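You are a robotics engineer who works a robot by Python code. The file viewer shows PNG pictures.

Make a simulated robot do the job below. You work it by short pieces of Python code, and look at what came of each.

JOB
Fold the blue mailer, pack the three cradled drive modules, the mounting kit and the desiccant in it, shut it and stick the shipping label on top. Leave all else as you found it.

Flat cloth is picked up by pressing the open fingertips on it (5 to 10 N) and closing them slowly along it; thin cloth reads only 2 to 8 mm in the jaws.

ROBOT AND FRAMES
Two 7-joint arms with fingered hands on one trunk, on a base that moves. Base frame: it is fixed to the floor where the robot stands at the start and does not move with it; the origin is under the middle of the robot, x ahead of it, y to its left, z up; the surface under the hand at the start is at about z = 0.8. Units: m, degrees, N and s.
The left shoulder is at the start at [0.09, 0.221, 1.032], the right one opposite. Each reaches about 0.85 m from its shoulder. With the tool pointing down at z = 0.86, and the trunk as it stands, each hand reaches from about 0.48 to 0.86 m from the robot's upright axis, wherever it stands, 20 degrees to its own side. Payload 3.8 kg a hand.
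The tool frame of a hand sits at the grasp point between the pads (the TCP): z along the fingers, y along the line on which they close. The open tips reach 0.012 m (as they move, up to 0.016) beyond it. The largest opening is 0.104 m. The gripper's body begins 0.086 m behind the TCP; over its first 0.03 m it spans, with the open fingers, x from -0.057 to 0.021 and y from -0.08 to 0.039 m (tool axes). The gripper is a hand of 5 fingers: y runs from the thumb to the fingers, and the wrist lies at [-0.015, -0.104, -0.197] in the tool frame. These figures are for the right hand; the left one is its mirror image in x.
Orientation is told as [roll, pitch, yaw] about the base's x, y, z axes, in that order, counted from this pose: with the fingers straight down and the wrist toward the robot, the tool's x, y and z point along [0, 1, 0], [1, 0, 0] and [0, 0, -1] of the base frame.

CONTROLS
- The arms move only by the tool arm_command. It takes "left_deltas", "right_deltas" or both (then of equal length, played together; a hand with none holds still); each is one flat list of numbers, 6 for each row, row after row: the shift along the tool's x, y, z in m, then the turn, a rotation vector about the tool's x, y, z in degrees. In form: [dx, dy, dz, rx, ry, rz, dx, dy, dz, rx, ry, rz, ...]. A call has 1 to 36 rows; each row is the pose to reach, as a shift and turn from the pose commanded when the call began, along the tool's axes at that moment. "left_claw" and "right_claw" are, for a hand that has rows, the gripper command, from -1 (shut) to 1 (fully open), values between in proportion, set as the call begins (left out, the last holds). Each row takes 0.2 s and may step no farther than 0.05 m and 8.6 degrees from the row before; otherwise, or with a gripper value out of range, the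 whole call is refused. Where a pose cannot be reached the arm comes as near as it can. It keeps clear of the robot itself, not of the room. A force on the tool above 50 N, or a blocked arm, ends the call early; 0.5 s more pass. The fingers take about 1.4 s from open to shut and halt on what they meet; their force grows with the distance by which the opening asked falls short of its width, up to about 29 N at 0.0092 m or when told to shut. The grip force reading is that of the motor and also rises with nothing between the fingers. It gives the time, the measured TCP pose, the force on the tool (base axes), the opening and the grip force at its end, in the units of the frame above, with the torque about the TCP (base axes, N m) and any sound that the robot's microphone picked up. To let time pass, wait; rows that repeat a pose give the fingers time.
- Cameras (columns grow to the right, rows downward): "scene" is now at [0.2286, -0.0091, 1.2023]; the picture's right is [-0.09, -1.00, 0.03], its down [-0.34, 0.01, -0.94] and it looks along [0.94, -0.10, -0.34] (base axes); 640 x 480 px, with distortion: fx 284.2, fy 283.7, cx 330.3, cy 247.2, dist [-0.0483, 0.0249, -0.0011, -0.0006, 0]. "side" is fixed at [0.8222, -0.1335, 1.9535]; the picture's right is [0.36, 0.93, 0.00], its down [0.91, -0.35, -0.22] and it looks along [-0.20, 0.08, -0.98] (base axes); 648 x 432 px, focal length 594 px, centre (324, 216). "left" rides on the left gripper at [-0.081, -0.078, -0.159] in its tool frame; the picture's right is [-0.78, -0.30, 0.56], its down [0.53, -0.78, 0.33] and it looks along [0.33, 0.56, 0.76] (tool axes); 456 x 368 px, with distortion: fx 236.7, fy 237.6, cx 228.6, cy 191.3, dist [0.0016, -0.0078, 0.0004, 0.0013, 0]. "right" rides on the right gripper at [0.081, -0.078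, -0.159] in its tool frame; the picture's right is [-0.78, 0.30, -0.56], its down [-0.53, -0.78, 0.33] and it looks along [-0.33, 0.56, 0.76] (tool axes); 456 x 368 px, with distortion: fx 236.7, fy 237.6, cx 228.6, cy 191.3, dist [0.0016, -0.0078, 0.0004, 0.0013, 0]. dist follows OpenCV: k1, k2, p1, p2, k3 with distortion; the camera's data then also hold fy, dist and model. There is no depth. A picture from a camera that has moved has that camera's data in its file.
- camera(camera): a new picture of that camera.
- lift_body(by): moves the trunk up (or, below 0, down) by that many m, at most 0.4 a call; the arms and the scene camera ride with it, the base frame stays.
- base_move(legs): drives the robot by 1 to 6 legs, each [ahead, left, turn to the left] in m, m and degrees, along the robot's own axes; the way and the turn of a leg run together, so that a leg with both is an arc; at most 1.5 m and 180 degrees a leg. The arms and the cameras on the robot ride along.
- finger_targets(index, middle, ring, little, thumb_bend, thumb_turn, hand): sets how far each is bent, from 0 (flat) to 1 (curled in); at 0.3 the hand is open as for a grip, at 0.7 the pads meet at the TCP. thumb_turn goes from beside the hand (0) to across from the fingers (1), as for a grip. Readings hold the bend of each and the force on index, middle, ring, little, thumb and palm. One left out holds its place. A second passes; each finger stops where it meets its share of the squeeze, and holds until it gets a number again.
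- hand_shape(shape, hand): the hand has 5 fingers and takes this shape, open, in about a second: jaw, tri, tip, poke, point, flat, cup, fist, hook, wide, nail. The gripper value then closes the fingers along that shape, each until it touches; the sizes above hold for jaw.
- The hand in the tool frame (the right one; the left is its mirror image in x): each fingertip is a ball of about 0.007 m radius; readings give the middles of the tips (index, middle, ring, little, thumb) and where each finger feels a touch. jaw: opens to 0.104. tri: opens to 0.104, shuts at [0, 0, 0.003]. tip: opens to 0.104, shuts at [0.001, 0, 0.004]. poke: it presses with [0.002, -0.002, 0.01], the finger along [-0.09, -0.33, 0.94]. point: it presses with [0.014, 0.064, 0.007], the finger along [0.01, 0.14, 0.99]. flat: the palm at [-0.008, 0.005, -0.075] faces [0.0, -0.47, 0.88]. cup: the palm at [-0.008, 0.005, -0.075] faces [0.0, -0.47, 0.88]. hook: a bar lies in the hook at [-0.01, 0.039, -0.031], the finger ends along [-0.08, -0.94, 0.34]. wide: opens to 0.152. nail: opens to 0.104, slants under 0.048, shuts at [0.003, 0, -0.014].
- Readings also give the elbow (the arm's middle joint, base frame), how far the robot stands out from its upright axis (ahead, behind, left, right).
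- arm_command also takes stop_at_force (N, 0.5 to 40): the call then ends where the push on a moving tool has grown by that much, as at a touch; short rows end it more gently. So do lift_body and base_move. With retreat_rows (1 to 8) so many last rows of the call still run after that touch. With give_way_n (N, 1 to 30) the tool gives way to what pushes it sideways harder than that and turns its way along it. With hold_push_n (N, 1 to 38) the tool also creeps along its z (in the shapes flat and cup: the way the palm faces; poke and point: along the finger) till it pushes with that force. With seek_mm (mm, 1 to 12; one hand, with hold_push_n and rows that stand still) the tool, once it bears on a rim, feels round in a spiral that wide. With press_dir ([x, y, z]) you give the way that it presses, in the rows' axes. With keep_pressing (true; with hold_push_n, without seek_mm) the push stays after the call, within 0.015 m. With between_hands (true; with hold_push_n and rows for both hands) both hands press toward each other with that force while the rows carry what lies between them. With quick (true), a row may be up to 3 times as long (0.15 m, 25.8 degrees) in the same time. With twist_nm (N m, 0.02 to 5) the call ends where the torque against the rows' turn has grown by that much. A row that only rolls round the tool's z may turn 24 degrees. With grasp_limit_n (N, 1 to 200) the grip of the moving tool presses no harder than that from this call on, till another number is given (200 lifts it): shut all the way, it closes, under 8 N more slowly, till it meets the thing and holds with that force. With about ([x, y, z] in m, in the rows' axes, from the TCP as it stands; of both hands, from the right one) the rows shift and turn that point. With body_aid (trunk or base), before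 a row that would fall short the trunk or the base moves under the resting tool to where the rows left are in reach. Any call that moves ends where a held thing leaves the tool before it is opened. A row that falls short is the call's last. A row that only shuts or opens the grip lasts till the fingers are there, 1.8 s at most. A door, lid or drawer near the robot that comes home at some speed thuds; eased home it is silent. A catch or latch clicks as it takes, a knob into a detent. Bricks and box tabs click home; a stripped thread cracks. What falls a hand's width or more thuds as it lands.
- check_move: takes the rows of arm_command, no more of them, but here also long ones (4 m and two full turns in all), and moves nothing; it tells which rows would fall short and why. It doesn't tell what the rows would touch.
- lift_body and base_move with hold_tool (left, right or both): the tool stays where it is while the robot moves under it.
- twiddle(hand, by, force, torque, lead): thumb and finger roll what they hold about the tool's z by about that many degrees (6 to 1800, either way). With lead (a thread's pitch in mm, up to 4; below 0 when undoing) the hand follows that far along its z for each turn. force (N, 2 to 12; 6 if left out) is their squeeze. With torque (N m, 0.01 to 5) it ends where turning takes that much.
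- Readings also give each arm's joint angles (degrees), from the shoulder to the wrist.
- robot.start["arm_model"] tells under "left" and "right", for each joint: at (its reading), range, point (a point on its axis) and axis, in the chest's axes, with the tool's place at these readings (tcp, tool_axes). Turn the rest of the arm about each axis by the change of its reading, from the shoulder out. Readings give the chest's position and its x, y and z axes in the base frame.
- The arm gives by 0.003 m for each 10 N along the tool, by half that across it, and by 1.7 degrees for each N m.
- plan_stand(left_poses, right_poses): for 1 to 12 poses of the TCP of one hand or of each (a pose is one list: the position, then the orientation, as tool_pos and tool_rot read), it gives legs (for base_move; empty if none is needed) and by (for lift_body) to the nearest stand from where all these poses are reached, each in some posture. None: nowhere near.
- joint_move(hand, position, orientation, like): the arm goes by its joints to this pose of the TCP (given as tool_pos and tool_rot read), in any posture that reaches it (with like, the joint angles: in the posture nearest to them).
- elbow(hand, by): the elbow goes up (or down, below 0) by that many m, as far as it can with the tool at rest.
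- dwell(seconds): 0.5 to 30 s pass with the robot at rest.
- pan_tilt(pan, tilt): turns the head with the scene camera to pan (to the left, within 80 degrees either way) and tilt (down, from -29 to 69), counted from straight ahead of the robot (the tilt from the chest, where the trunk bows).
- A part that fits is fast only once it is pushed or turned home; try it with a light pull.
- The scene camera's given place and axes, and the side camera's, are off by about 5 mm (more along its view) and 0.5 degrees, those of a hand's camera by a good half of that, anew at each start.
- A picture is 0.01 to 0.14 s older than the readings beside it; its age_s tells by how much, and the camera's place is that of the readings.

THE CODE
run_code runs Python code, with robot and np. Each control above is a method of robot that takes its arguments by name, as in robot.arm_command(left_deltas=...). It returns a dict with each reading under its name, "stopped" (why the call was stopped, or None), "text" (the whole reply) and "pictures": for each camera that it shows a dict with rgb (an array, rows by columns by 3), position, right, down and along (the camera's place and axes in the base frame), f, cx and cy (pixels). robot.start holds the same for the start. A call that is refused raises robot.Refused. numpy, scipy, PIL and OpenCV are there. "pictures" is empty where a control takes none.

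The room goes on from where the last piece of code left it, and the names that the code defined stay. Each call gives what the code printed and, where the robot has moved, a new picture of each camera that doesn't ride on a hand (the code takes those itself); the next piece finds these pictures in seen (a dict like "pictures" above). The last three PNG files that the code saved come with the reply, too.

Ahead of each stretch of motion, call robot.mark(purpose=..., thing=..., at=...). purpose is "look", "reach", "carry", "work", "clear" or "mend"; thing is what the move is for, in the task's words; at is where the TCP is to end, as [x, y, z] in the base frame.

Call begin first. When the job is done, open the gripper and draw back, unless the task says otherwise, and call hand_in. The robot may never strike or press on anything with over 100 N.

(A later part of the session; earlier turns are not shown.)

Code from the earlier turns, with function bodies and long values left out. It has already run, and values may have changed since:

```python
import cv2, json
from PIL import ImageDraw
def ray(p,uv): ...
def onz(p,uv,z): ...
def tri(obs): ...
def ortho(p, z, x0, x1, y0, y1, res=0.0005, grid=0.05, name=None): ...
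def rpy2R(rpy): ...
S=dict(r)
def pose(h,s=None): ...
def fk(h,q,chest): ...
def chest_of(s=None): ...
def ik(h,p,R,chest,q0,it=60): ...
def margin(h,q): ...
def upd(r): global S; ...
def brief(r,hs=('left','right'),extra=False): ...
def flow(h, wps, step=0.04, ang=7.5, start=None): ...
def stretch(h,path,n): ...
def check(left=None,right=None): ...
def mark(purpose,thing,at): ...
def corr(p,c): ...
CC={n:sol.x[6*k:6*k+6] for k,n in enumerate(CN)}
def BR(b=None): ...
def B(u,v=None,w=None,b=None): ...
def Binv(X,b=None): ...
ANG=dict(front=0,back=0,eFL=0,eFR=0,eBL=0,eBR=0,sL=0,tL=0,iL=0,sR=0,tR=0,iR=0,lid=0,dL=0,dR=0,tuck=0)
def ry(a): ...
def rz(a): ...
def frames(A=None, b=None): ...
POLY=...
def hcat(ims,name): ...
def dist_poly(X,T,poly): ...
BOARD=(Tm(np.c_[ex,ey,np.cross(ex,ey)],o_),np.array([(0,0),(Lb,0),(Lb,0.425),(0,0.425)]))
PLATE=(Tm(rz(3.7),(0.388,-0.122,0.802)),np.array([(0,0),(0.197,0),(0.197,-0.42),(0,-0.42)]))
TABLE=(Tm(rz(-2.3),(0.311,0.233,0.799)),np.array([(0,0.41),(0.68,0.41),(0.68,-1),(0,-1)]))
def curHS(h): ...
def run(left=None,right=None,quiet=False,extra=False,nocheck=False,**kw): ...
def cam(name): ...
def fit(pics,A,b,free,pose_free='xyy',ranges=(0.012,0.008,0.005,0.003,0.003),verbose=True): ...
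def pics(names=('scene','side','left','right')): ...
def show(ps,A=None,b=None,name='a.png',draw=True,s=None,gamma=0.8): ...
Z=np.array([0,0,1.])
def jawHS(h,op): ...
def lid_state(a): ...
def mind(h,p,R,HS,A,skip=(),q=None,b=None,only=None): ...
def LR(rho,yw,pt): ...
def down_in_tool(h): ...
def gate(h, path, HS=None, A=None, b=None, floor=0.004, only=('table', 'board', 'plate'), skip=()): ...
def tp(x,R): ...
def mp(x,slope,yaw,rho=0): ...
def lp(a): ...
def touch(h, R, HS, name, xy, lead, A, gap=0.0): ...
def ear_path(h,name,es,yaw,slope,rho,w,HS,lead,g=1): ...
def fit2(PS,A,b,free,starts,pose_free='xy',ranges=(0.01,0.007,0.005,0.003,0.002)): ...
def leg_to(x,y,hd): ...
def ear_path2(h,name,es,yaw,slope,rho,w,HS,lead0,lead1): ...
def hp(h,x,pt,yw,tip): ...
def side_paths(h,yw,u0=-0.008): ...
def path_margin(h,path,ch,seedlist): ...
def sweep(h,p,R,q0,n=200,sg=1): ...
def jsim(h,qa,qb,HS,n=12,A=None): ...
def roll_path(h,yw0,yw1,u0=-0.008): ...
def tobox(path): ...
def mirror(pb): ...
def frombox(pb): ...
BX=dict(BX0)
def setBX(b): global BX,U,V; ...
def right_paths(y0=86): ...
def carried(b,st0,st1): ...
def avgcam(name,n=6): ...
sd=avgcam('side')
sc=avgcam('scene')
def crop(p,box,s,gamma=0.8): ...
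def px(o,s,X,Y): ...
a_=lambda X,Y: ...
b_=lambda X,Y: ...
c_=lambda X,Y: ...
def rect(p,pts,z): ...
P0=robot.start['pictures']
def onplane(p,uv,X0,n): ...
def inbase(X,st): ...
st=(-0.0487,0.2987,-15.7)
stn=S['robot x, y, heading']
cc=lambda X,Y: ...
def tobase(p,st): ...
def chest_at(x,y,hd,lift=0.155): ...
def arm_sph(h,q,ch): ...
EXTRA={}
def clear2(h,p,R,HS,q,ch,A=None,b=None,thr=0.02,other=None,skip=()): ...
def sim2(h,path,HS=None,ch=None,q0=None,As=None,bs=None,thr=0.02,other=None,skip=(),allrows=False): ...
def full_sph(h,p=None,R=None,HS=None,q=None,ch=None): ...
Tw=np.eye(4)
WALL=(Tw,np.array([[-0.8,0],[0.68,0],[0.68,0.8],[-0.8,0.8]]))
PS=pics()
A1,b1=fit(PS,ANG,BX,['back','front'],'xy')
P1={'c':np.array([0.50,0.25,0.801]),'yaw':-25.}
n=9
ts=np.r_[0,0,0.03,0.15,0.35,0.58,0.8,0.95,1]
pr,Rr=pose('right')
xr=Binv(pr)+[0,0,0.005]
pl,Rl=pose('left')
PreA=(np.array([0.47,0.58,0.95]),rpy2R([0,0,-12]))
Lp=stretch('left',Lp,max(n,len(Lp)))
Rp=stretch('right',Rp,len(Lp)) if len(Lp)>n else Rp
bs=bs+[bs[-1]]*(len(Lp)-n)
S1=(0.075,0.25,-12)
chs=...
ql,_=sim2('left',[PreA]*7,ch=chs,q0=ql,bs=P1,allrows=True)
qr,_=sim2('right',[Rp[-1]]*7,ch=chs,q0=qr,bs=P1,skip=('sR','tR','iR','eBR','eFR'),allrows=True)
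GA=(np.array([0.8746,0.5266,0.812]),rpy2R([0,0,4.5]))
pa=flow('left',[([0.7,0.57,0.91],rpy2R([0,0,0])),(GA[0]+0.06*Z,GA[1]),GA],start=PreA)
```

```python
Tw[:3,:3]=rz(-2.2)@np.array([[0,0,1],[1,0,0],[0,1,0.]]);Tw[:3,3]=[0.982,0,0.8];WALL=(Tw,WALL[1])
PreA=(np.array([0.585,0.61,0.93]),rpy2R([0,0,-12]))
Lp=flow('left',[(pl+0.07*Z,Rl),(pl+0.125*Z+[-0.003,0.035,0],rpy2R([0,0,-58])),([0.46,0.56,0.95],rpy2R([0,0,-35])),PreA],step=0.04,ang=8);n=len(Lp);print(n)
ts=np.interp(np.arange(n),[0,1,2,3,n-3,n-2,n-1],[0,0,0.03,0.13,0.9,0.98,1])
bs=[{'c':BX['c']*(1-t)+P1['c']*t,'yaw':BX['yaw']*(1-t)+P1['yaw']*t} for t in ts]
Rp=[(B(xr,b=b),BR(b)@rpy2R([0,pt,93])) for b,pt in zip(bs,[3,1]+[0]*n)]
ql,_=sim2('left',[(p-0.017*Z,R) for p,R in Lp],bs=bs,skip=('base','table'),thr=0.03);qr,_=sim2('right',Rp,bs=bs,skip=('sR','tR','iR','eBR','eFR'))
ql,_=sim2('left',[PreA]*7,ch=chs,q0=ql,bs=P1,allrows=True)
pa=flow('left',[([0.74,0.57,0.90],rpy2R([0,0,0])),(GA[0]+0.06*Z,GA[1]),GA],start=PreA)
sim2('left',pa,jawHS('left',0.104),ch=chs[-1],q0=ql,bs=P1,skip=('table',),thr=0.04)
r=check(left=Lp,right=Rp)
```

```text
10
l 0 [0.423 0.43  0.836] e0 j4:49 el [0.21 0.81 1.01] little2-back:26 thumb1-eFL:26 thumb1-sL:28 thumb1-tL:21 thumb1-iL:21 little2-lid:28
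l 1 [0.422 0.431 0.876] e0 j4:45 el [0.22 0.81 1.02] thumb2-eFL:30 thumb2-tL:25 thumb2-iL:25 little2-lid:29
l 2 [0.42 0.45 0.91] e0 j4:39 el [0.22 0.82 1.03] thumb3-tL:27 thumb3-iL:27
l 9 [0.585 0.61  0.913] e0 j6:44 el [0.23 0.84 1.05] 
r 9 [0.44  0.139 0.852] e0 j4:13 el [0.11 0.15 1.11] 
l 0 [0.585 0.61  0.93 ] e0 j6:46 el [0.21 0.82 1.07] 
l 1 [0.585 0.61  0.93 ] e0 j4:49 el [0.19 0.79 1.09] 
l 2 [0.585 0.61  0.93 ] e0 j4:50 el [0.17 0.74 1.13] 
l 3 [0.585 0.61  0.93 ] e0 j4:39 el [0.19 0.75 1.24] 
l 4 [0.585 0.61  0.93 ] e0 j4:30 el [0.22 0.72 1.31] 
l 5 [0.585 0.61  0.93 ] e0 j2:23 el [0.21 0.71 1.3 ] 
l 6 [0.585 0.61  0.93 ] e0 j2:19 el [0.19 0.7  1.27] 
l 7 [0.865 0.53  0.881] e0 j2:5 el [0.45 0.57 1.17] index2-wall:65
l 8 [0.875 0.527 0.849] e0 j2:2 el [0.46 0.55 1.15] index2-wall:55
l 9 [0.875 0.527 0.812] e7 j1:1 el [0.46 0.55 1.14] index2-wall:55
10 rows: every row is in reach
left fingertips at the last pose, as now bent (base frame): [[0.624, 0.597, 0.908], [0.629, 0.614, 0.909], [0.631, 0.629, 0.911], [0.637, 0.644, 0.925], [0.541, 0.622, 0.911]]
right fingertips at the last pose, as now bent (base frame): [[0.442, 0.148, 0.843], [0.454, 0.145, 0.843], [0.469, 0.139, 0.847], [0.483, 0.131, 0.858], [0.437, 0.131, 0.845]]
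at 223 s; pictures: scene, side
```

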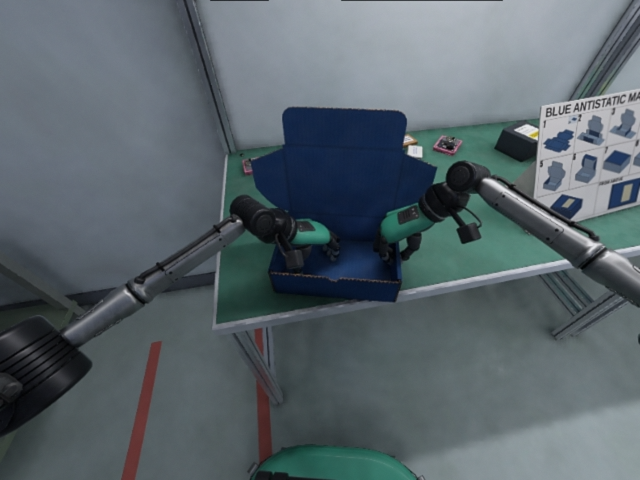

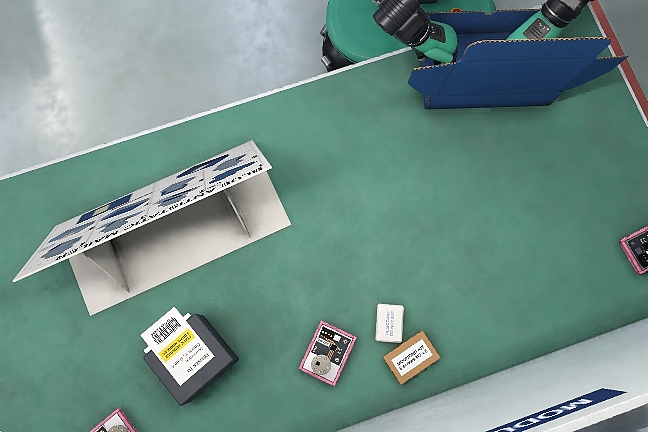

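```python
PreA=(np.array([0.47,0.735,0.95]),rpy2R([0,0,-10]))
Lp=flow('left',[(pl+0.07*Z,Rl),(pl+0.13*Z+[-0.003,0.04,0],rpy2R([0,0,-58])),([0.43,0.6,0.955],rpy2R([0,0,-35])),PreA],step=0.04,ang=8);n=len(Lp);print(n)
ts=np.interp(np.arange(n),[0,1,2,3,n-3,n-2,n-1],[0,0,0.03,0.13,0.9,0.98,1])
bs=[{'c':BX['c']*(1-t)+P1['c']*t,'yaw':BX['yaw']*(1-t)+P1['yaw']*t} for t in ts]
Rp=[(B(xr,b=b),BR(b)@rpy2R([0,pt,93])) for b,pt in zip(bs,[3,1]+[0]*n)]
ql,w=sim2('left',[(p-0.017*Z,R) for p,R in Lp],bs=bs,skip=('base','table'),thr=0.02);print(ql.round())
assert w>0.01
mark('carry','blue mailer',Rp[-1][0])
r=run(left=Lp,right=Rp);print(S['left_elbow'],S['right_elbow'])
PS=pics();A1,b1=fit(PS,ANG,P1,['back','front'],'xy',ranges=(0.02,0.012,0.008,0.005,0.003,0.003));show(PS[:2],A1,b1,name='a.png')
```

```text
11
l 10 [0.47  0.735 0.933] e0 j4:27 el [0.12 0.98 1.16] 
[ 18.  84. -21. 117.  56. -57.  44.]
t 226.1 stopped: None
  > left joints allow a turn about the tool's z of: [190.0, -140.0]
  > right joints allow a turn about the tool's z of: [180.0, 0.0]
  left [0.4704, 0.7342, 0.9344] [0.4, 0.7, -9.8] F [0.8, -0.1, 0.2] T [-0.01, -0.01, -0.01] op 0.0672 g 0.1 ff [0.0, 0.0, 0.0, 0.0, 0.0, 0.1] q [18.9, 83.9, -21.0, 117.0, 56.6, -58.4, 44.2]
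  right [0.4413, 0.1402, 0.8467] [0.1, 0.1, 68.1] F [-1.8, 0.5, 4.1] T [0.04, 0.02, 0.07] op 0.0074 g 29.4 ff [14.0, 7.4, 1.3, 2.5, 25.4, 0.0] q [74.6, 18.1, -57.7, 22.9, 96.7, -79.4, -90.3]
[0.1263, 0.9832, 1.1593] [0.1147, 0.1488, 1.1074]
c [0.5014 0.253  0.801 ] yaw -25.53 tilt [0. 0. 0.] {'back': 84.5, 'front': 90.1} n [405, 327, 0, 265] med 0.52
at 226 s; pictures: scene, side, a.png
```

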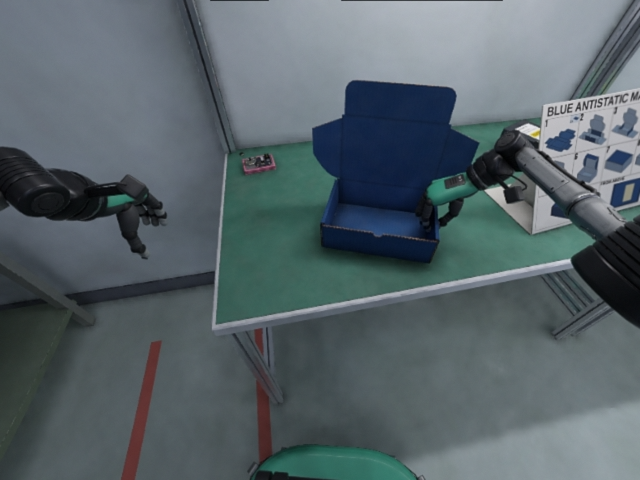

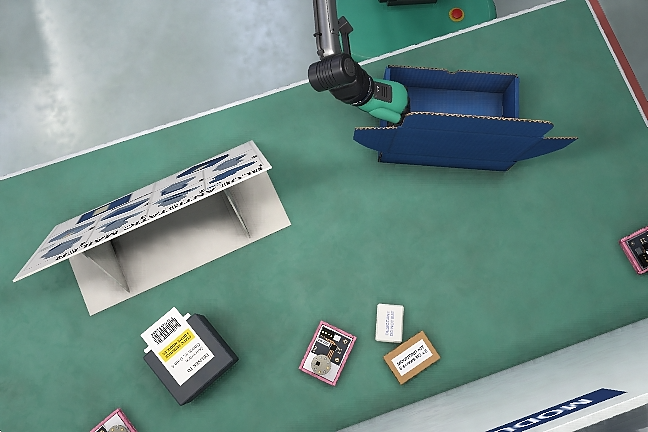

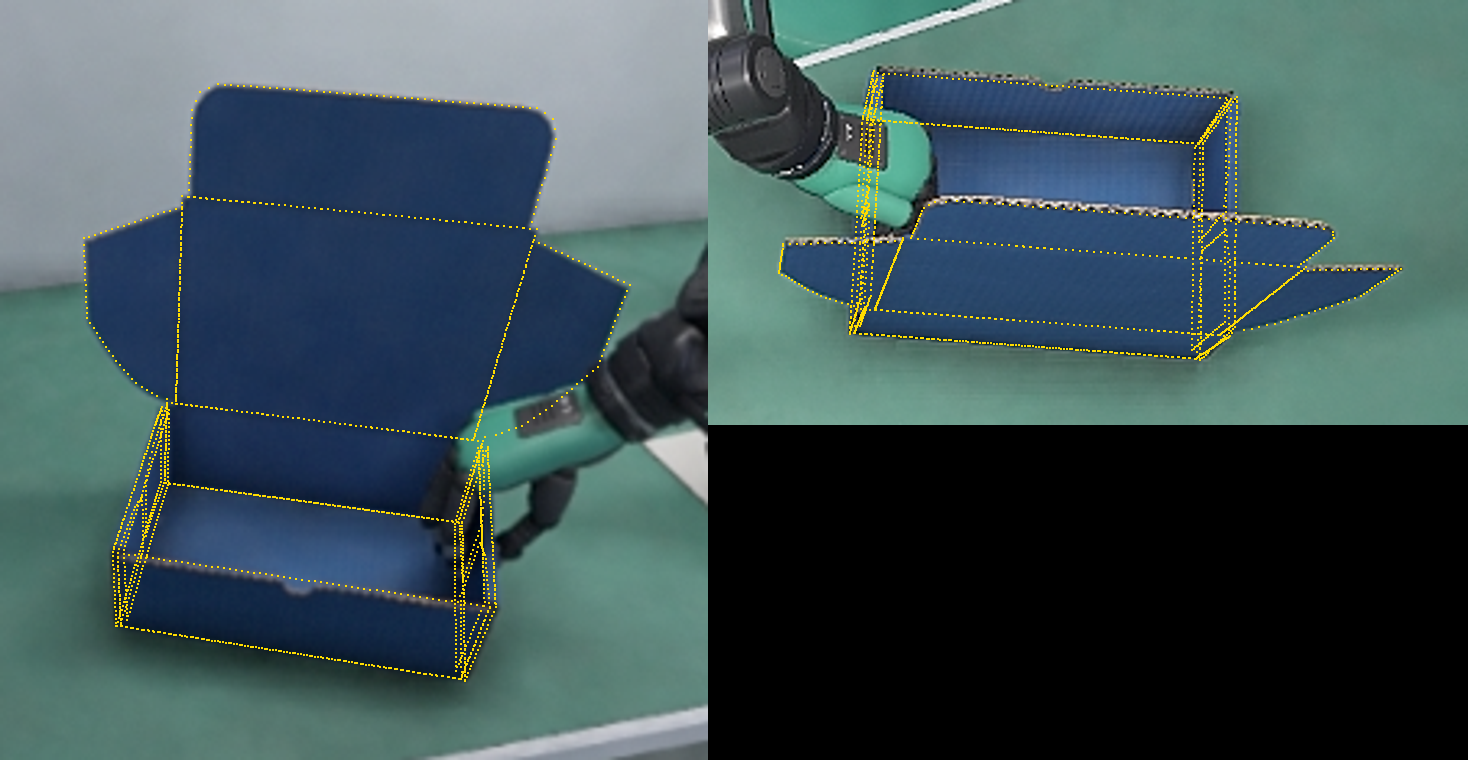

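```python
setBX(b1);ANG.update(front=89)
OCT=np.array([[0.27,-0.2],[0.27,0.2],[0.15,0.325],[0.0,0.29],[-0.2,0.2],[-0.35,0.08],[-0.35,-0.08],[-0.2,-0.2],[0.0,-0.29],[0.15,-0.325]])
LEGS=[(0.354+dx,0.626+dy) for dx in(0,0.04,0.2,0.4) for dy in(0,0.04)]+[(0.306+dx,-0.70-dy) for dx in(0,0.04,0.2,0.4) for dy in(0,0.04)]
def base_clear(st,lift=0.155):
    ds=[]
    for L in LEGS:
        x=inbase([*L,0],st)[:2];ds.append(-cv2.pointPolygonTest((OCT*1000).astype(np.float32),(float(x[0]*1000),float(x[1]*1000)),True)/1000)
    kn=[np.array([st[0],st[1],0])+rz(st[2])@np.array([0.2-0.2*lift,s*0.13,0]) for s in(-1,1)]
    return min(ds),min(0.311+0.04*(k[1]-0.233)-k[0] for k in kn)
def path_clear(sts,lift=0.155):
    o=[];a=np.array(S['robot x, y, heading'])
    for b in sts:
        o+=[base_clear(a*(1-t)+np.array(b)*t,lift) for t in np.linspace(0,1,11)];a=np.array(b)
    o=np.array(o).min(0);print('leg clearance %.3f, knee to table edge %.3f'%tuple(o));return o
def legs_to(sts):
    cur=S['robot x, y, heading'];o=[]
    for s_ in sts:
        o.append(leg_to(*s_));S['robot x, y, heading']=list(s_)
    S['robot x, y, heading']=cur;return o
S1=(0.075,0.24,-12)
o=path_clear([S1],0.155);print(base_clear(S1,0.07))
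a=np.array(S['robot x, y, heading']);pl,Rl=pose('left')
sts=[a*(1-t)+np.array(S1)*t for t in np.linspace(0.1,1,10)]
ride=lambda p,R,s0,s1:(np.array([s1[0],s1[1],0])+rz(s1[2]-s0[2])@(p-[s0[0],s0[1],0]),rz(s1[2]-s0[2])@R)
ql,w1=sim2('left',[ride(pl,Rl,a,s_) for s_ in sts],ch=[chest_at(*s_) for s_ in sts],thr=0.05)
qr,w2=sim2('right',[pose('right')]*10,ch=[chest_at(*s_) for s_ in sts],skip=('sR','tR','iR','eBR','eFR'))
assert o[0]>0.04 and o[1]>0.025 and w1>0.03
mark('reach','rear-left drive module',ride(pl,Rl,a,S1)[0])
r=upd(robot.base_move(legs=legs_to([S1]),hold_tool='right'));brief(r);print(S['robot x, y, heading'],S['left_elbow'],S['right_elbow'])
```

```text
leg clearance 0.105, knee to table edge 0.048
(0.11851244207833159, np.float64(0.03085553100133509))
l 9 [0.62  0.509 0.934] e0 j4:29 el [0.25 0.72 1.15] 
r 9 [0.441 0.14  0.847] e0 j4:30 el [ 0.19 -0.2   1.05] 
t 232.9 stopped: None
  left [0.6212, 0.5115, 0.9348] [0.4, 0.9, -4.9] F [0.6, 0.2, 0.0] T [-0.02, -0.01, 0.01] op 0.0672 g 0.1 ff [0.0, 0.0, 0.1, 0.0, 0.1, 0.0] q [18.9, 84.0, -21.0, 117.1, 56.6, -58.4, 44.3]
  right [0.4434, 0.1424, 0.8453] [0.0, 0.4, 67.8] F [1.6, 0.3, 3.2] T [0.01, -0.02, 0.06] op 0.0079 g 28.6 ff [14.5, 7.7, 1.9, 0.7, 23.9, 0.0] q [48.9, 44.2, -64.9, 115.0, 69.3, -59.3, -20.7]
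[0.0781, 0.2419, -12.5] [0.2553, 0.7279, 1.1584] [0.1886, -0.1935, 1.038]
at 233 s; pictures: scene, side
```

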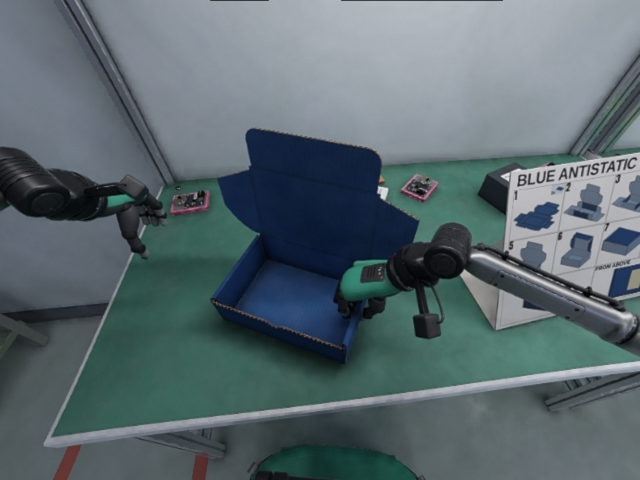

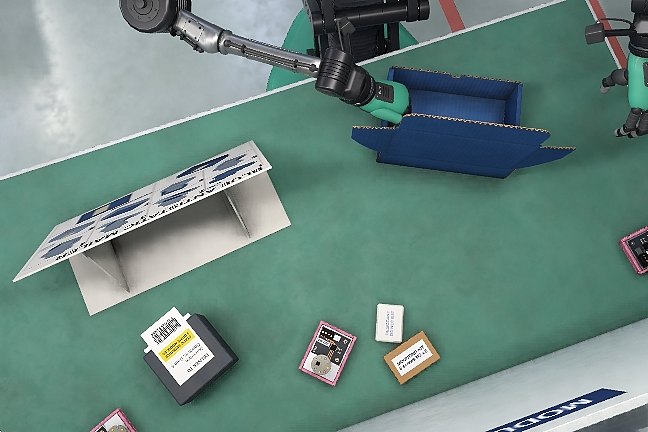

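```python
PS=pics();A1,b1=fit(PS,ANG,BX,['back','front'],'xy');setBX(b1)
sc=avgcam('scene',4);lf=avgcam('left',4)
def rect_pts(c,yaw,a,b,z): return np.array([np.array([c[0],c[1],z])+rz(yaw)@np.array([i*a/2,j*b/2,0]) for i,j in[(-1,-1),(1,-1),(1,1),(-1,1)]])
def item_view(ps,c,yaw,a,b,z,half=0.08,name='a.png',res=0.00035):
    ims=[]
    for p in ps:
        I=ortho(p,z,c[0]-half,c[0]+half,c[1]-half,c[1]+half,res=res,grid=0).point(lambda x:int(255*(x/255)**0.8));D=ImageDraw.Draw(I)
        X=rect_pts(c,yaw,a,b,z);P=[((c[1]+half-x[1])/res,(c[0]+half-x[0])/res) for x in X];D.line(P+P[:1],fill=(255,255,0));ims.append(I)
    hcat(ims,name)
MA=dict(c=(0.8746,0.5266),yaw=4.5,a=0.074,b=0.098,z=0.815)
item_view([sd,sc,lf],**MA)
st=S['robot x, y, heading'];pl,Rl=pose('left')
for dz in(0,-0.085):
    chs=[chest_at(*st,0.155-0.085*t) for t in(0.3,0.6,1)]
    ql,_=sim2('left',[(pl+dz*t*Z,Rl) for t in(0.3,0.6,1)],ch=chs,thr=0.03);print(ql.round())
    pa=flow('left',[([0.76,0.545,0.88],rpy2R([0,0,2])),(GA[0]+0.05*Z,GA[1]),GA],start=(pl+dz*Z,Rl))
    q,_=sim2('left',pa,jawHS('left',0.104),ch=chs[-1],q0=ql,skip=('table',),thr=0.04);print(q.round())
sim2('right',[pose('right')]*3,ch=chs,skip=('sR','tR','iR','eBR','eFR'))
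```

```text
c [0.5098 0.2509 0.801 ] yaw -28.80 tilt [0. 0. 0.] {'back': 84.5, 'front': 89.7} n [393, 321, 50, 241] med 0.49
l 2 [0.621 0.511 0.935] e0 j4:20 el [0.25 0.72 1.2 ] 
[ 27. 108. -19. 124.  77. -50.  46.]
l 7 [0.875 0.527 0.848] e0 j1:1 el [0.46 0.56 1.14] index2-wall:55
l 8 [0.875 0.527 0.812] e2 j1:1 el [0.46 0.54 1.14] index2-wall:55
[-65. 146.  25.  47. 130. -26.  19.]
l 2 [0.621 0.511 0.85 ] e0 j4:21 el [0.27 0.72 1.16] 
[ 18. 101. -22. 123.  60. -45.  54.]
l 6 [0.875 0.527 0.852] e0 j4:38 el [0.44 0.55 1.01] index2-wall:55
l 7 [0.875 0.527 0.812] e0 j4:35 el [0.44 0.55 1.  ] index2-wall:55
[ 69.  35. -31.  45.  37. -59.  12.]
r 2 [0.443 0.142 0.845] e0 j4:17 el [ 0.22 -0.21  0.97]
at 233 s; pictures: a.png
```

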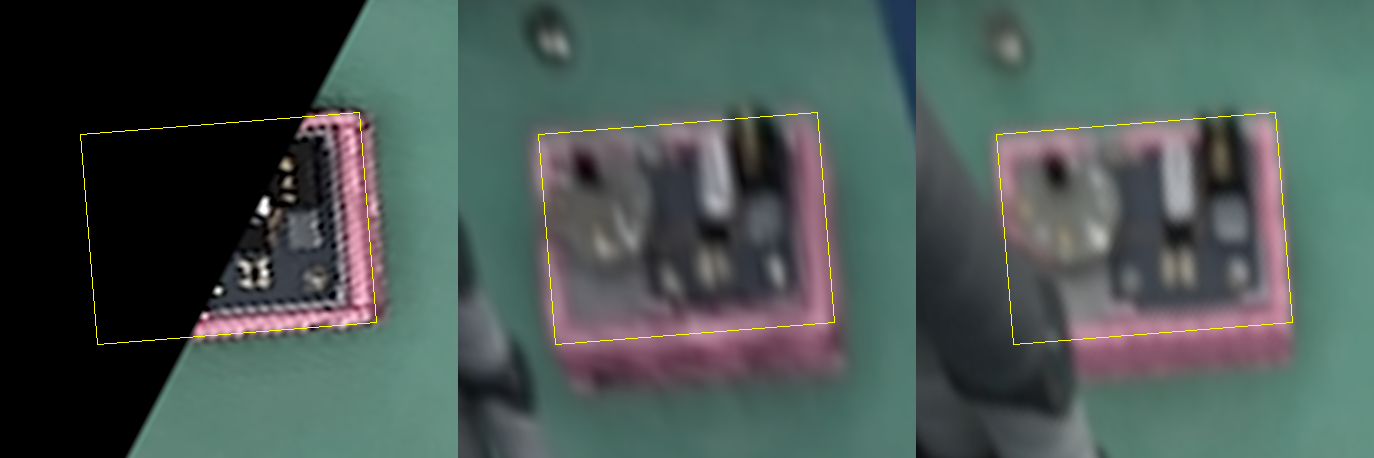

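```python
Lp=flow('left',[([0.73,0.535,0.93],rpy2R([0,0,0])),([0.825,0.533,0.945],GA[1])],step=0.04)
ql,w=sim2('left',Lp,jawHS('left',0.104),thr=0.04);print(ql.round())
pe=Lp[-1][0]
ql,_=sim2('left',[(pe-0.085*t*Z,GA[1]) for t in(0.3,0.6,1)],ch=chs,q0=ql,thr=0.03)
pa=flow('left',[(GA[0]+0.04*Z-[0.006,0,0],GA[1]),GA],start=(pe-0.085*Z,GA[1]))
q,_=sim2('left',pa,jawHS('left',0.104),ch=chs[-1],q0=ql,skip=('table',),thr=0.04);print(q.round())
assert w>0.03 and q[1]<90
mark('reach','rear-left drive module',GA[0])
r=run(left=Lp,left_claw=1)
r=upd(robot.lift_body(by=-0.085,hold_tool='right'));brief(r);print(S['chest position'],S['chest axes'],S['left_elbow'],S['right_elbow'])
lf=cam('left');sc=cam('scene');item_view([sd,sc,lf],**MA)
```

```text
l 5 [0.825 0.533 0.945] e0 j6:48 el [0.4  0.59 1.09] 
[ 62.  41. -33.  59.  40. -67.  18.]
l 2 [0.825 0.533 0.86 ] e0 j6:45 el [0.4  0.61 0.99] 
l 1 [0.872 0.527 0.841] e0 j4:39 el [0.44 0.56 1.01] index2-wall:57
l 2 [0.875 0.527 0.812] e0 j4:35 el [0.44 0.55 1.  ] index2-wall:55
[ 70.  36. -33.  45.  38. -59.  13.]
t 234.7 stopped: None
  > left joints allow a turn about the tool's z of: [40.0, -60.0]
  left [0.8229, 0.5321, 0.9454] [0.2, 0.0, 4.6] F [0.6, 0.8, 0.2] T [0.01, 0.01, 0.03] op 0.0987 g 0.1 ff [0.0, 0.0, 0.0, 0.0, 0.1, 0.0] q [61.6, 41.7, -32.5, 59.6, 39.8, -67.7, 18.2]
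t 236.7 stopped: None
  left [0.8245, 0.5324, 0.8601] [0.2, -0.1, 4.6] F [0.9, 0.2, -0.4] T [-0.01, 0.0, 0.02] op 0.0987 g 0.1 ff [0.0, 0.1, 0.0, 0.0, 0.1, 0.0] q [57.0, 38.6, -14.9, 70.3, 30.7, -75.4, 14.8]
  right [0.4441, 0.1418, 0.8466] [-0.1, 0.4, 67.8] F [0.3, 0.2, -1.5] T [0.03, 0.01, 0.02] op 0.0079 g 29.6 ff [14.0, 6.9, 1.7, 0.7, 23.5, 0.0] q [59.2, 46.2, -57.4, 126.9, 73.9, -69.9, -11.1]
[0.1013, 0.2395, 1.1093] [[0.9586, -0.2086, -0.1937], [0.2126, 0.9771, 0.0], [0.1893, -0.0412, 0.9811]] [0.4076, 0.5808, 0.9603] [0.2224, -0.2081, 0.9644]
at 237 s; pictures: scene, side, a.png
```

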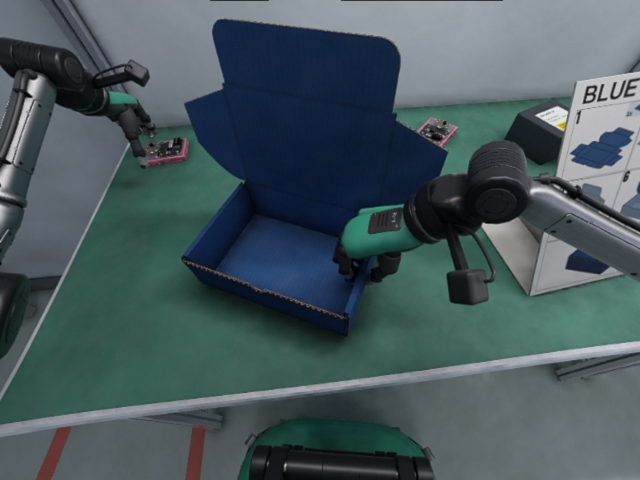

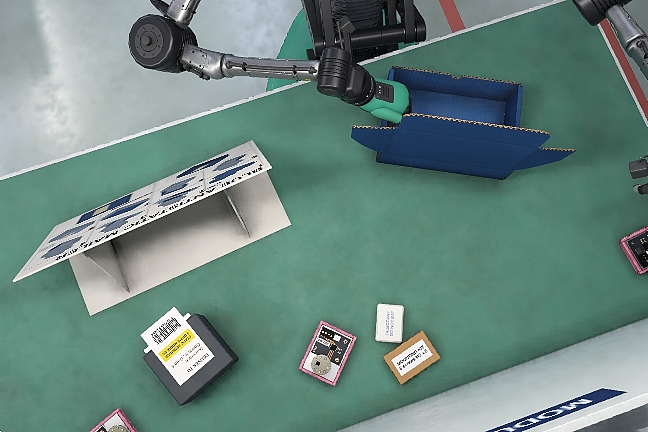

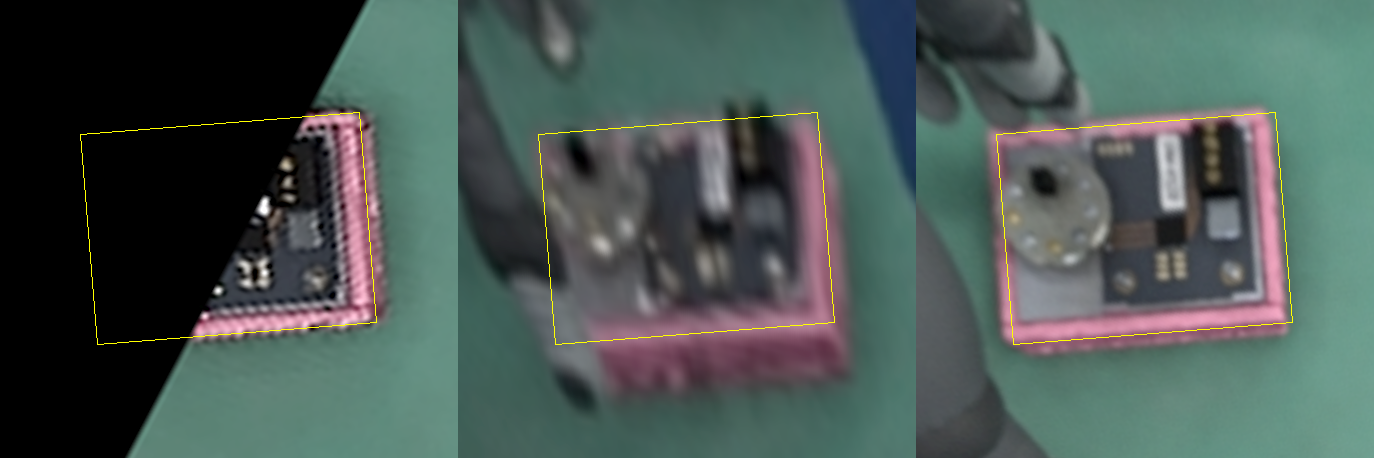

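```python
GA=(np.array([0.876,0.529,0.8125]),rpy2R([0,0,4.5]))
Lp=flow('left',[(GA[0]+0.038*Z-[0.008,0,0],GA[1]),(GA[0]+0.015*Z,GA[1]),GA],step=0.018)
mark('reach','rear-left drive module',GA[0])
r=run(left=Lp)
r=run(left=[pose('left')],left_claw=-1,grasp_limit_n=14,extra=True);print(S['left_touch'])
lf=cam('left');MA['c']=(0.876,0.529);item_view([lf],**MA)
```

```text
t 238.2 stopped: None
  > left joints allow a turn about the tool's z of: [20.0, -40.0]
  left [0.8767, 0.5275, 0.8117] [-0.2, -0.1, 4.4] F [0.1, 0.3, 2.4] T [0.04, -0.13, -0.02] op 0.0987 g 0.0 ff [0.1, 1.8, 0.1, 0.0, 0.1, 0.0] q [68.4, 30.0, -18.8, 43.3, 27.7, -61.3, 7.5]
t 239.7 stopped: None
  > left joints allow a turn about the tool's z of: [20.0, -40.0]
  left [0.8767, 0.5277, 0.8119] [-0.2, -0.2, 4.4] F [1.1, -0.2, 3.1] T [0.02, -0.12, 0.03] op 0.0784 g 2.3 ff [0.1, 3.3, 0.0, 0.0, 0.4, 0.0] q [68.3, 30.1, -18.8, 43.5, 27.7, -61.3, 7.6]
    bend [0.32, 0.43, 0.43, 0.47, 0.43, 0.99] tips [[-0.0062, 0.0563, 0.0038], [0.012, 0.0426, 0.0036], [0.0276, 0.0419, -0.0004], [0.0413, 0.0382, -0.0109], [0.0005, -0.0452, 0.0037]]
[None, [0.01, 0.0399, 0.0103], None, None, [-0.0003, -0.0386, 0.0031]]
at 240 s; pictures: scene, side, a.png
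```

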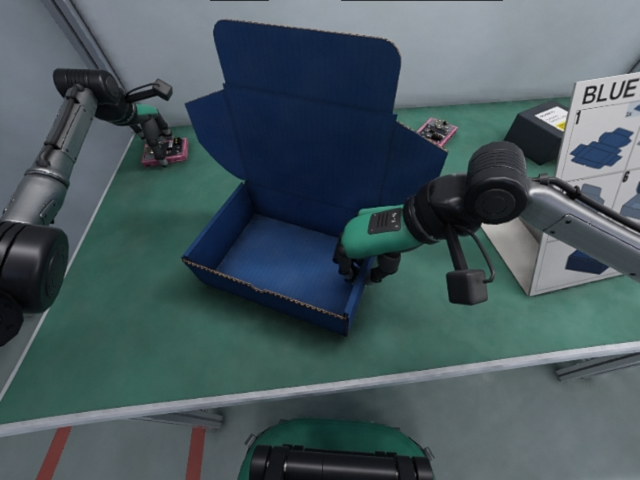

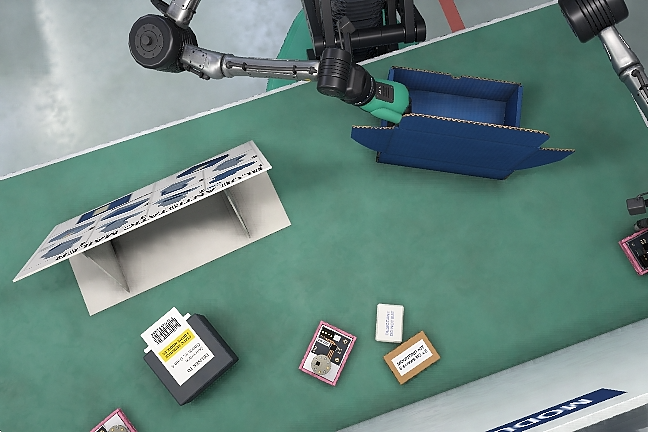

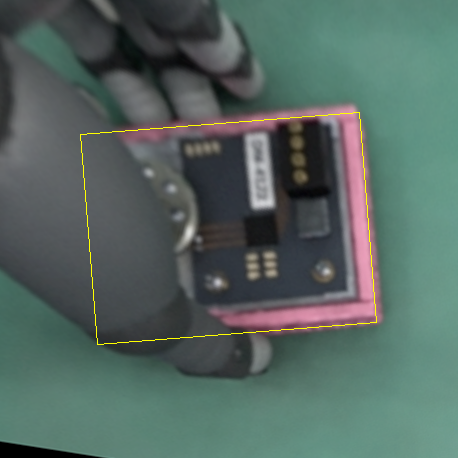

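```python
p0,Rl=pose('left')
r=run(left=[(p0+0.0025*Z,Rl)]*4,left_claw=-1,extra=True);print(S['left_touch'])
lf=cam('left');item_view([lf],**MA)
```

```text
t 241.4 stopped: None
  > left joints allow a turn about the tool's z of: [20.0, -50.0]
  left [0.8766, 0.5289, 0.8143] [-0.2, 0.0, 4.4] F [-0.9, -0.9, -0.6] T [0.01, -0.02, 0.0] op 0.074 g 13.9 ff [1.6, 8.0, 2.9, 0.0, 12.3, 0.1] q [68.4, 30.2, -18.7, 43.8, 27.8, -62.0, 7.6]
    bend [0.37, 0.42, 0.43, 0.44, 0.46, 0.99] tips [[-0.0061, 0.0468, 0.0059], [0.0114, 0.0437, 0.0036], [0.0264, 0.043, 0.0001], [0.0417, 0.0433, -0.0116], [-0.0014, -0.0397, 0.0028]]
[[-0.0073, 0.0405, -0.0006], [0.0112, 0.0388, 0.0042], [0.0271, 0.0375, 0.0003], None, [-0.0014, -0.0345, 0.003]]
at 241 s; pictures: scene, side, a.png
```

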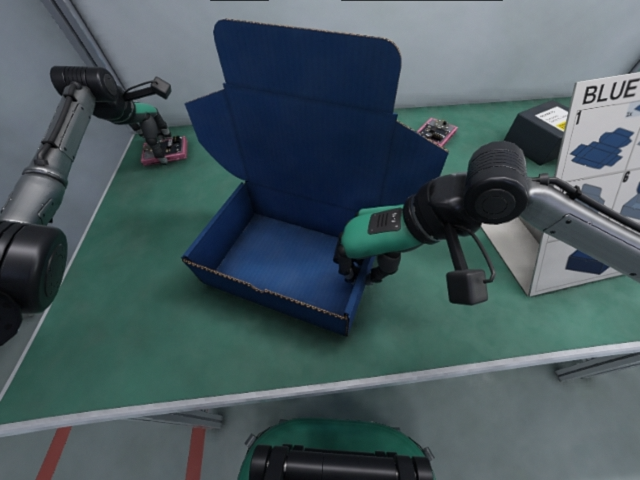

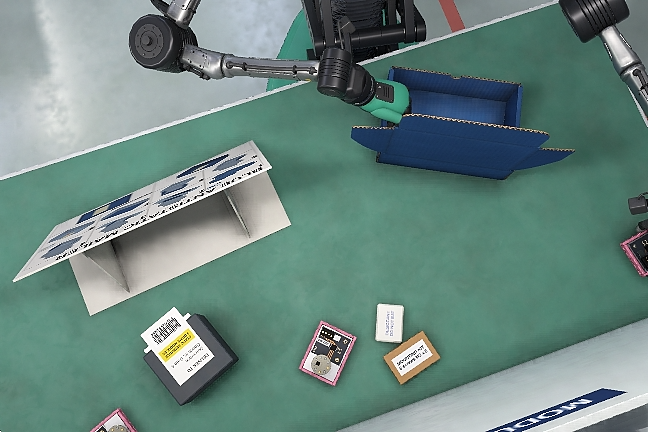

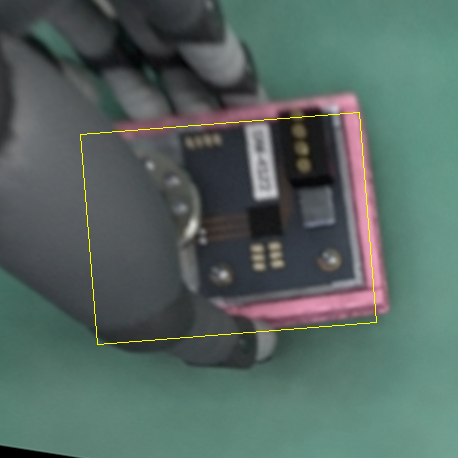

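```python
def with_box(HS,c,size,tag,R=np.eye(3)):
    # spheres for a held flat item: centre c and size in tool axes
    r=min(size)/2;g=[np.linspace(-s/2+r,s/2-r,max(1,int(np.ceil((s-2*r)/0.018))+1)) for s in size]
    X=np.array([[x,y,z] for x in g[0] for y in g[1] for z in g[2]])@R.T+c
    return np.vstack([HS[0],X]),np.r_[HS[1],[r]*len(X)],np.r_[HS[2],[tag]*len(X)]
HA=with_box(curHS('left'),[0,0.002,0.006],(0.098,0.074,0.015),'item')
P2={'c':np.array([0.57,0.45,0.801]),'yaw':12.}
pl,Rl=pose('left');W=(np.array([0.45,0.70,0.915]),rpy2R([0,0,28]))
Lp=[(pl+0.008*Z,Rl),(pl+0.024*Z,Rl)]+flow('left',[(pl+[-0.04,0.01,0.05],Rl),([0.68,0.61,0.885],rpy2R([0,0,12])),W],start=(pl+0.024*Z,Rl),step=0.042);nl=len(Lp);print(nl)
n=nl+4;ts=np.interp(np.arange(n),[0,nl-8,nl-7,nl-6,n-3,n-2,n-1],[0,0,0.02,0.08,0.92,0.98,1])
Lp+=[Lp[-1]]*4
bs=[{'c':BX['c']*(1-t)+P2['c']*t,'yaw':BX['yaw']*(1-t)+P2['yaw']*t} for t in ts]
pr,Rr=pose('right');xr=Binv(pr);Rrel=BR().T@Rr
Rp=[(B(xr,b=b),BR(b)@Rrel) for b in bs]
ql,w=sim2('left',Lp,HA,bs=bs,skip=('table',),thr=0.05);print(ql.round())
qr,w=sim2('right',Rp,bs=bs,skip=('sR','tR','iR','eBR','eFR'));print(qr.round())
st=np.array(S['robot x, y, heading'])
def relpose(x,y,z,yaw,st): return (np.array([st[0],st[1],0])+rz(st[2])@np.array([x,y,z]),rpy2R([0,0,yaw+st[2]]))
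PK=relpose(0.33,-0.5,0.87,-10,st);print(PK[0])
pe,Re=Rp[-1]
Rq=flow('right',[(pe+0.06*Z,Re),(pe+[-0.04,-0.08,0.07],rpy2R([0,0,85])),([0.44,0.07,0.9],rpy2R([0,0,45])),([0.32,-0.12,0.88],rpy2R([0,0,5])),PK],start=Rp[-1],step=0.045,ang=8);print(len(Rq))
qr,w=sim2('right',Rq,jawHS('right',0.07),q0=qr,bs=P2,thr=0.012);print(qr.round())
S2=(0.05,0.0,-32);path_clear([S2],0.07)
sts=[st*(1-t)+np.array(S2)*t for t in np.linspace(0.2,1,5)]
sim2('left',[ride(*W,st,s_) for s_ in sts],HA,ch=[chest_at(*s_,0.066) for s_ in sts],q0=ql,bs=P2,thr=0.04,allrows=True)
sim2('right',[ride(*PK,st,s_) for s_ in sts],jawHS('right',0.07),ch=[chest_at(*s_,0.066) for s_ in sts],q0=qr,bs=P2,thr=0.04)
```

```text
14
l 0 [0.877 0.529 0.822] e0 j4:34 el [0.44 0.53 0.99] index2-wall:62
l 1 [0.877 0.529 0.838] e0 j4:35 el [0.44 0.54 0.99] index2-wall:62
l 12 [0.487 0.687 0.91 ] e0 j4:8 el [0.14 0.65 0.89] 
l 13 [0.45  0.7   0.915] e0 j4:4 el [0.12 0.63 0.88] 
l 14 [0.45  0.7   0.915] e0 j4:4 el [0.12 0.63 0.88] 
l 15 [0.45  0.7   0.915] e0 j4:4 el [0.12 0.63 0.88] 
l 16 [0.45  0.7   0.915] e0 j4:4 el [0.12 0.63 0.88] 
l 17 [0.45  0.7   0.915] e0 j4:4 el [0.12 0.63 0.88] 
[ -17.   29.   69.  140.   45. -102.   18.]
r 17 [0.59  0.324 0.846] e0 j2:13 el [0.37 0.04 1.02] 
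[ 81. -10. -65.  49.  90. -83. -68.]
[ 0.2921 -0.3176  0.87  ]
19
r 9 [0.424 0.047 0.898] e0 j4:3 el [ 0.13 -0.27  1.04] 
r 10 [0.398 0.012 0.894] e13 j4:1 el [ 0.08 -0.28  1.08] 
r 11 [ 0.371 -0.024  0.889] e28 j4:1 el [ 0.04 -0.27  1.12] 
r 12 [ 0.346 -0.06   0.885] e37 j4:1 el [-0.01 -0.25  1.16] 
r 13 [ 0.326 -0.099  0.882] e38 j4:1 el [-0.05 -0.23  1.18] 
r 14 [ 0.315 -0.141  0.879] e28 j4:1 el [-0.08 -0.21  1.19] 
r 15 [ 0.306 -0.185  0.876] e13 j4:1 el [-0.09 -0.19  1.21] 
r 16 [ 0.299 -0.229  0.874] e0 j4:2 el [-0.1  -0.18  1.21] 
r 18 [ 0.292 -0.318  0.87 ] e0 j4:15 el [-0.09 -0.19  1.21] 
[ 65. 131. -77. 129.  89. -27.  16.]
leg clearance 0.115, knee to table edge 0.023
l 0 [0.475 0.625 0.915] e0 j4:5 el [0.14 0.57 0.88] item-front:29 item-eFL:29 item-sL:25 item-tL:25 item-iL:29
l 1 [0.497 0.548 0.915] e0 j4:5 el [0.16 0.52 0.88] item-front:22 item-eFL:23 index3-eBL:36 item-sL:20 item-tL:20 item-iL:20
l 2 [0.518 0.47  0.915] e0 j4:5 el [0.18 0.46 0.88] item-front:23
l 3 [0.537 0.39  0.915] e0 j4:5 el [0.2  0.41 0.88] item-front:24 item-eFR:36 item-sR:36 item-tR:31 item-iR:31
l 4 [0.553 0.308 0.915] e0 j4:5 el [0.21 0.35 0.88] item-front:24 item-eFR:23 middle3-eBR:35 item-sR:20 item-tR:20 item-iR:20
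r 4 [ 0.065 -0.599  0.87 ] e0 j4:15 el [-0.25 -0.35  1.21]
at 241 s; pictures: none, as the robot has not moved
```

```python
pl,Rl=pose('left');W=(np.array([0.72,0.60,0.915]),rpy2R([0,0,2]))
Lp=[(pl+0.008*Z,Rl),(pl+0.022*Z,Rl)]+flow('left',[(pl+[-0.035,0.012,0.055],Rl),W],start=(pl+0.022*Z,Rl),step=0.04)
ql,w=sim2('left',Lp,HA,skip=('table',),thr=0.05);print(ql.round())
S4=(0.055,0.28,14);path_clear([S4],0.07)
b4=carried(BX,st,S4);print(b4)
ch4=chest_at(*S4,0.066);W4=ride(*W,st,S4);pr4=ride(*pose('right'),st,S4)
n=10;ts=np.interp(np.arange(n),[0,1,5,6,n-1],[0.05,0.18,0.93,1,1])
bs=[{'c':b4['c']*(1-t)+P2['c']*t,'yaw':b4['yaw']*(1-t)+P2['yaw']*t} for t in ts]
Rp=[(B(xr,b=b),BR(b)@Rrel) for b in bs]
qr,w=sim2('right',Rp,ch=ch4,bs=bs,skip=('sR','tR','iR','eBR','eFR'),thr=0.01);print(qr.round())
Lq=flow('left',[([0.49,0.75,0.925],rpy2R([0,0,20])),(B(-0.02,0.12,0.125,b=P2),rpy2R([0,0,12])),(B(0.015,-0.058,0.115,b=P2),rpy2R([0,0,12])),(B(0.02,-0.058,0.017,b=P2),rpy2R([0,0,12]))],start=W4)
ql,w=sim2('left',Lq,HA,ch=ch4,q0=ql,bs=P2,skip=('table','base'),thr=0.015,allrows=True);print(ql.round())
PK=(np.array([S4[0],S4[1],0])+rz(14)@np.array([0.60,-0.27,1.19]),rz(14)@rpy2R([0,-55,0]))
pe,Re=Rp[-1]
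Rq=flow('right',[(pe+0.06*Z,Re),(pe+[0.0,-0.07,0.12],rpy2R([0,-8,85])),([0.66,0.17,1.08],rpy2R([0,-35,45])),PK],start=Rp[-1],step=0.045,ang=8);print(len(Rq))
qr,w=sim2('right',Rq,jawHS('right',0.07),ch=ch4,q0=qr,bs=P2,thr=0.012,allrows=True);print(qr.round())
sts=[np.array(S4)*(1-t)+np.array(S2)*t for t in np.linspace(0.125,1,8)]
sim2('right',[ride(*PK,S4,s_) for s_ in sts],jawHS('right',0.07),ch=[chest_at(*s_,0.066) for s_ in sts],q0=qr,bs=P2,thr=0.04)
```

```text
l 0 [0.877 0.529 0.822] e0 j4:34 el [0.44 0.53 0.99] index2-wall:62
l 1 [0.877 0.529 0.836] e0 j4:35 el [0.44 0.54 0.99] index2-wall:62
l 6 [0.72  0.6   0.915] e0 j6:30 el [0.33 0.66 0.96] 
[ 34.  54.   5.  96.  46. -85.  14.]
leg clearance 0.114, knee to table edge 0.027
{'c': array([0.4374, 0.4806, 0.801 ]), 'yaw': np.float64(-2.2990513037487617)}
r 0 [0.434 0.352 0.846] e0 j4:18 el [ 0.39 -0.06  0.97] elbow-board:38
r 1 [0.455 0.348 0.846] e0 j4:23 el [ 0.39 -0.06  0.97] elbow-board:38
r 2 [0.486 0.342 0.846] e0 j4:29 el [ 0.4  -0.06  0.97] elbow-board:38
r 3 [0.517 0.336 0.846] e0 j4:37 el [ 0.4  -0.05  0.98] elbow-board:39
r 9 [0.59  0.324 0.846] e0 j6:34 el [ 0.42 -0.01  0.99] 
[ 70.  36. -55.  87.  93. -81. -54.]
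l 0 [0.475 0.849 0.919] e0 j6:28 el [0.09 0.76 0.95] 
l 1 [0.48  0.812 0.922] e0 j6:26 el [0.1  0.76 0.95] 
l 2 [0.486 0.774 0.924] e0 j6:24 el [0.11 0.75 0.95] 
l 3 [0.492 0.736 0.925] e0 j6:22 el [0.12 0.75 0.94] 
l 4 [0.498 0.699 0.925] e0 j6:20 el [0.13 0.74 0.94] 
l 5 [0.505 0.661 0.926] e0 j6:17 el [0.15 0.73 0.93] 
l 6 [0.512 0.624 0.926] e0 j6:15 el [0.17 0.72 0.93] 
l 7 [0.52  0.586 0.926] e0 j6:13 el [0.19 0.71 0.93] 
l 8 [0.529 0.55  0.926] e0 j6:12 el [0.21 0.69 0.92] 
l 9 [0.542 0.514 0.925] e0 j6:10 el [0.23 0.67 0.92] 
l 10 [0.556 0.478 0.924] e0 j6:9 el [0.25 0.65 0.93] 
l 11 [0.572 0.443 0.923] e0 j6:10 el [0.27 0.63 0.93] 
l 12 [0.588 0.409 0.92 ] e0 j6:11 el [0.29 0.6  0.94] 
l 13 [0.599 0.396 0.894] e0 j6:15 el [0.29 0.59 0.93] item-tR:14 item-iR:14 index2-lid:13
l 14 [0.601 0.397 0.856] e0 j6:19 el [0.28 0.59 0.92] index2-back:8 item-iR:12 middle2-lid:9
l 15 [0.602 0.397 0.818] e0 j6:24 el [0.26 0.6  0.91] index2-back:3 item-iR:13
[ 55.  12. -52.  97.  13. -91.  51.]
16
r 0 [0.59  0.324 0.888] e0 j6:31 el [ 0.43 -0.01  1.  ] 
r 1 [0.59  0.319 0.92 ] e0 j6:31 el [ 0.43 -0.02  1.01] 
r 2 [0.59  0.298 0.939] e0 j6:34 el [ 0.42 -0.05  1.01] 
r 3 [0.59  0.27  0.954] e0 j6:38 el [ 0.4  -0.08  1.02] elbow-board:38
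r 4 [0.59  0.249 0.971] e0 j4:38 el [ 0.38 -0.11  1.02] 
r 5 [0.595 0.232 0.988] e0 j4:34 el [ 0.36 -0.13  1.03] 
r 6 [0.605 0.215 1.005] e0 j4:31 el [ 0.34 -0.15  1.04] 
r 7 [0.618 0.2   1.023] e0 j4:30 el [ 0.32 -0.17  1.06] 
r 8 [0.633 0.186 1.04 ] e0 j4:29 el [ 0.31 -0.18  1.07] 
r 9 [0.647 0.176 1.059] e0 j4:28 el [ 0.3  -0.18  1.08] 
r 10 [0.659 0.17  1.078] e0 j4:26 el [ 0.29 -0.19  1.09] 
r 11 [0.668 0.168 1.098] e0 j4:24 el [ 0.29 -0.19  1.09] 
r 12 [0.678 0.166 1.12 ] e0 j4:21 el [ 0.29 -0.19  1.09] 
r 13 [0.686 0.164 1.142] e0 j4:20 el [ 0.3  -0.18  1.08] 
r 14 [0.695 0.164 1.166] e0 j4:19 el [ 0.32 -0.17  1.06] 
r 15 [0.702 0.163 1.19 ] e0 j4:19 el [ 0.35 -0.15  1.05] 
[ 63.  67. -26. 125.  25. -56.  54.]
r 7 [ 0.416 -0.547  1.19 ] e0 j4:19 el [-0.05 -0.51  1.05]
at 241 s; pictures: none, as the robot has not moved
```

```python
S4=(0.05,0.31,11);o=path_clear([S4],0.07);assert o[0]>0.05 and o[1]>0.02
mark('carry','rear-left drive module',W[0])
r=run(left=Lp,extra=True);print(S['left_touch'])
assert 0.068<S['left_opening']<0.08
st=np.array(S['robot x, y, heading'])
mark('carry','blue mailer',ride(*pose('right'),st,S4)[0])
r=upd(robot.base_move(legs=legs_to([S4])));brief(r);print(S['robot x, y, heading'],S['left_elbow'],S['right_elbow'])
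PS=pics();A1,b1=fit(PS,ANG,carried(BX,st,S['robot x, y, heading']),['back','front'],'xy',ranges=(0.02,0.012,0.008,0.005,0.003,0.003));show(PS[:2],A1,b1,name='a.png')
crop(PS[2],(100,130,400,368),4).save('b.png')
```

```text
leg clearance 0.103, knee to table edge 0.027
t 243.9 stopped: None
  > left joints allow a turn about the tool's z of: [100.0, -70.0]
  left [0.7189, 0.5997, 0.9151] [0.3, 0.1, 2.4] F [0.1, 0.7, -1.8] T [0.01, 0.05, 0.03] op 0.0746 g 13.8 ff [1.8, 7.8, 2.8, 0.0, 12.4, 0.0] q [33.9, 54.2, 5.5, 96.6, 45.3, -85.4, 14.5]
    bend [0.37, 0.42, 0.43, 0.44, 0.46, 0.99] tips [[-0.0061, 0.0468, 0.0059], [0.0114, 0.0437, 0.0036], [0.0264, 0.043, 0.0001], [0.0417, 0.0433, -0.0116], [0.0, -0.0402, 0.0023]]
[[-0.0078, 0.0395, 0.0002], [0.0114, 0.0386, 0.0041], [0.0271, 0.0381, -0.0009], None, [-0.0006, -0.0339, 0.003]]
t 246.1 stopped: None
  left [0.4953, 0.8935, 0.916] [0.3, 0.0, 25.7] F [0.1, 0.0, -1.2] T [0.0, 0.01, 0.03] op 0.0728 g 13.9 ff [1.4, 8.3, 2.3, 0.0, 11.9, 0.0] q [33.9, 54.2, 5.5, 96.5, 45.3, -85.4, 14.5]
  right [0.4244, 0.3624, 0.8462] [0.1, 0.5, 91.5] F [-0.3, 0.1, 1.4] T [0.01, -0.01, 0.1] op 0.0058 g 29.1 ff [10.4, 7.8, 2.5, 1.5, 22.3, 0.1] q [59.1, 46.1, -57.5, 126.8, 74.0, -69.9, -11.2]
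[0.0518, 0.308, 11.3] [0.1114, 0.7923, 0.959] [0.3654, -0.0492, 0.9657]
c [0.4404 0.4911 0.801 ] yaw -2.77 tilt [0. 0. 0.] {'back': 84.5, 'front': 88.5} n [403, 227, 0, 254] med 0.60
at 246 s; pictures: scene, side, a.png, b.png
```

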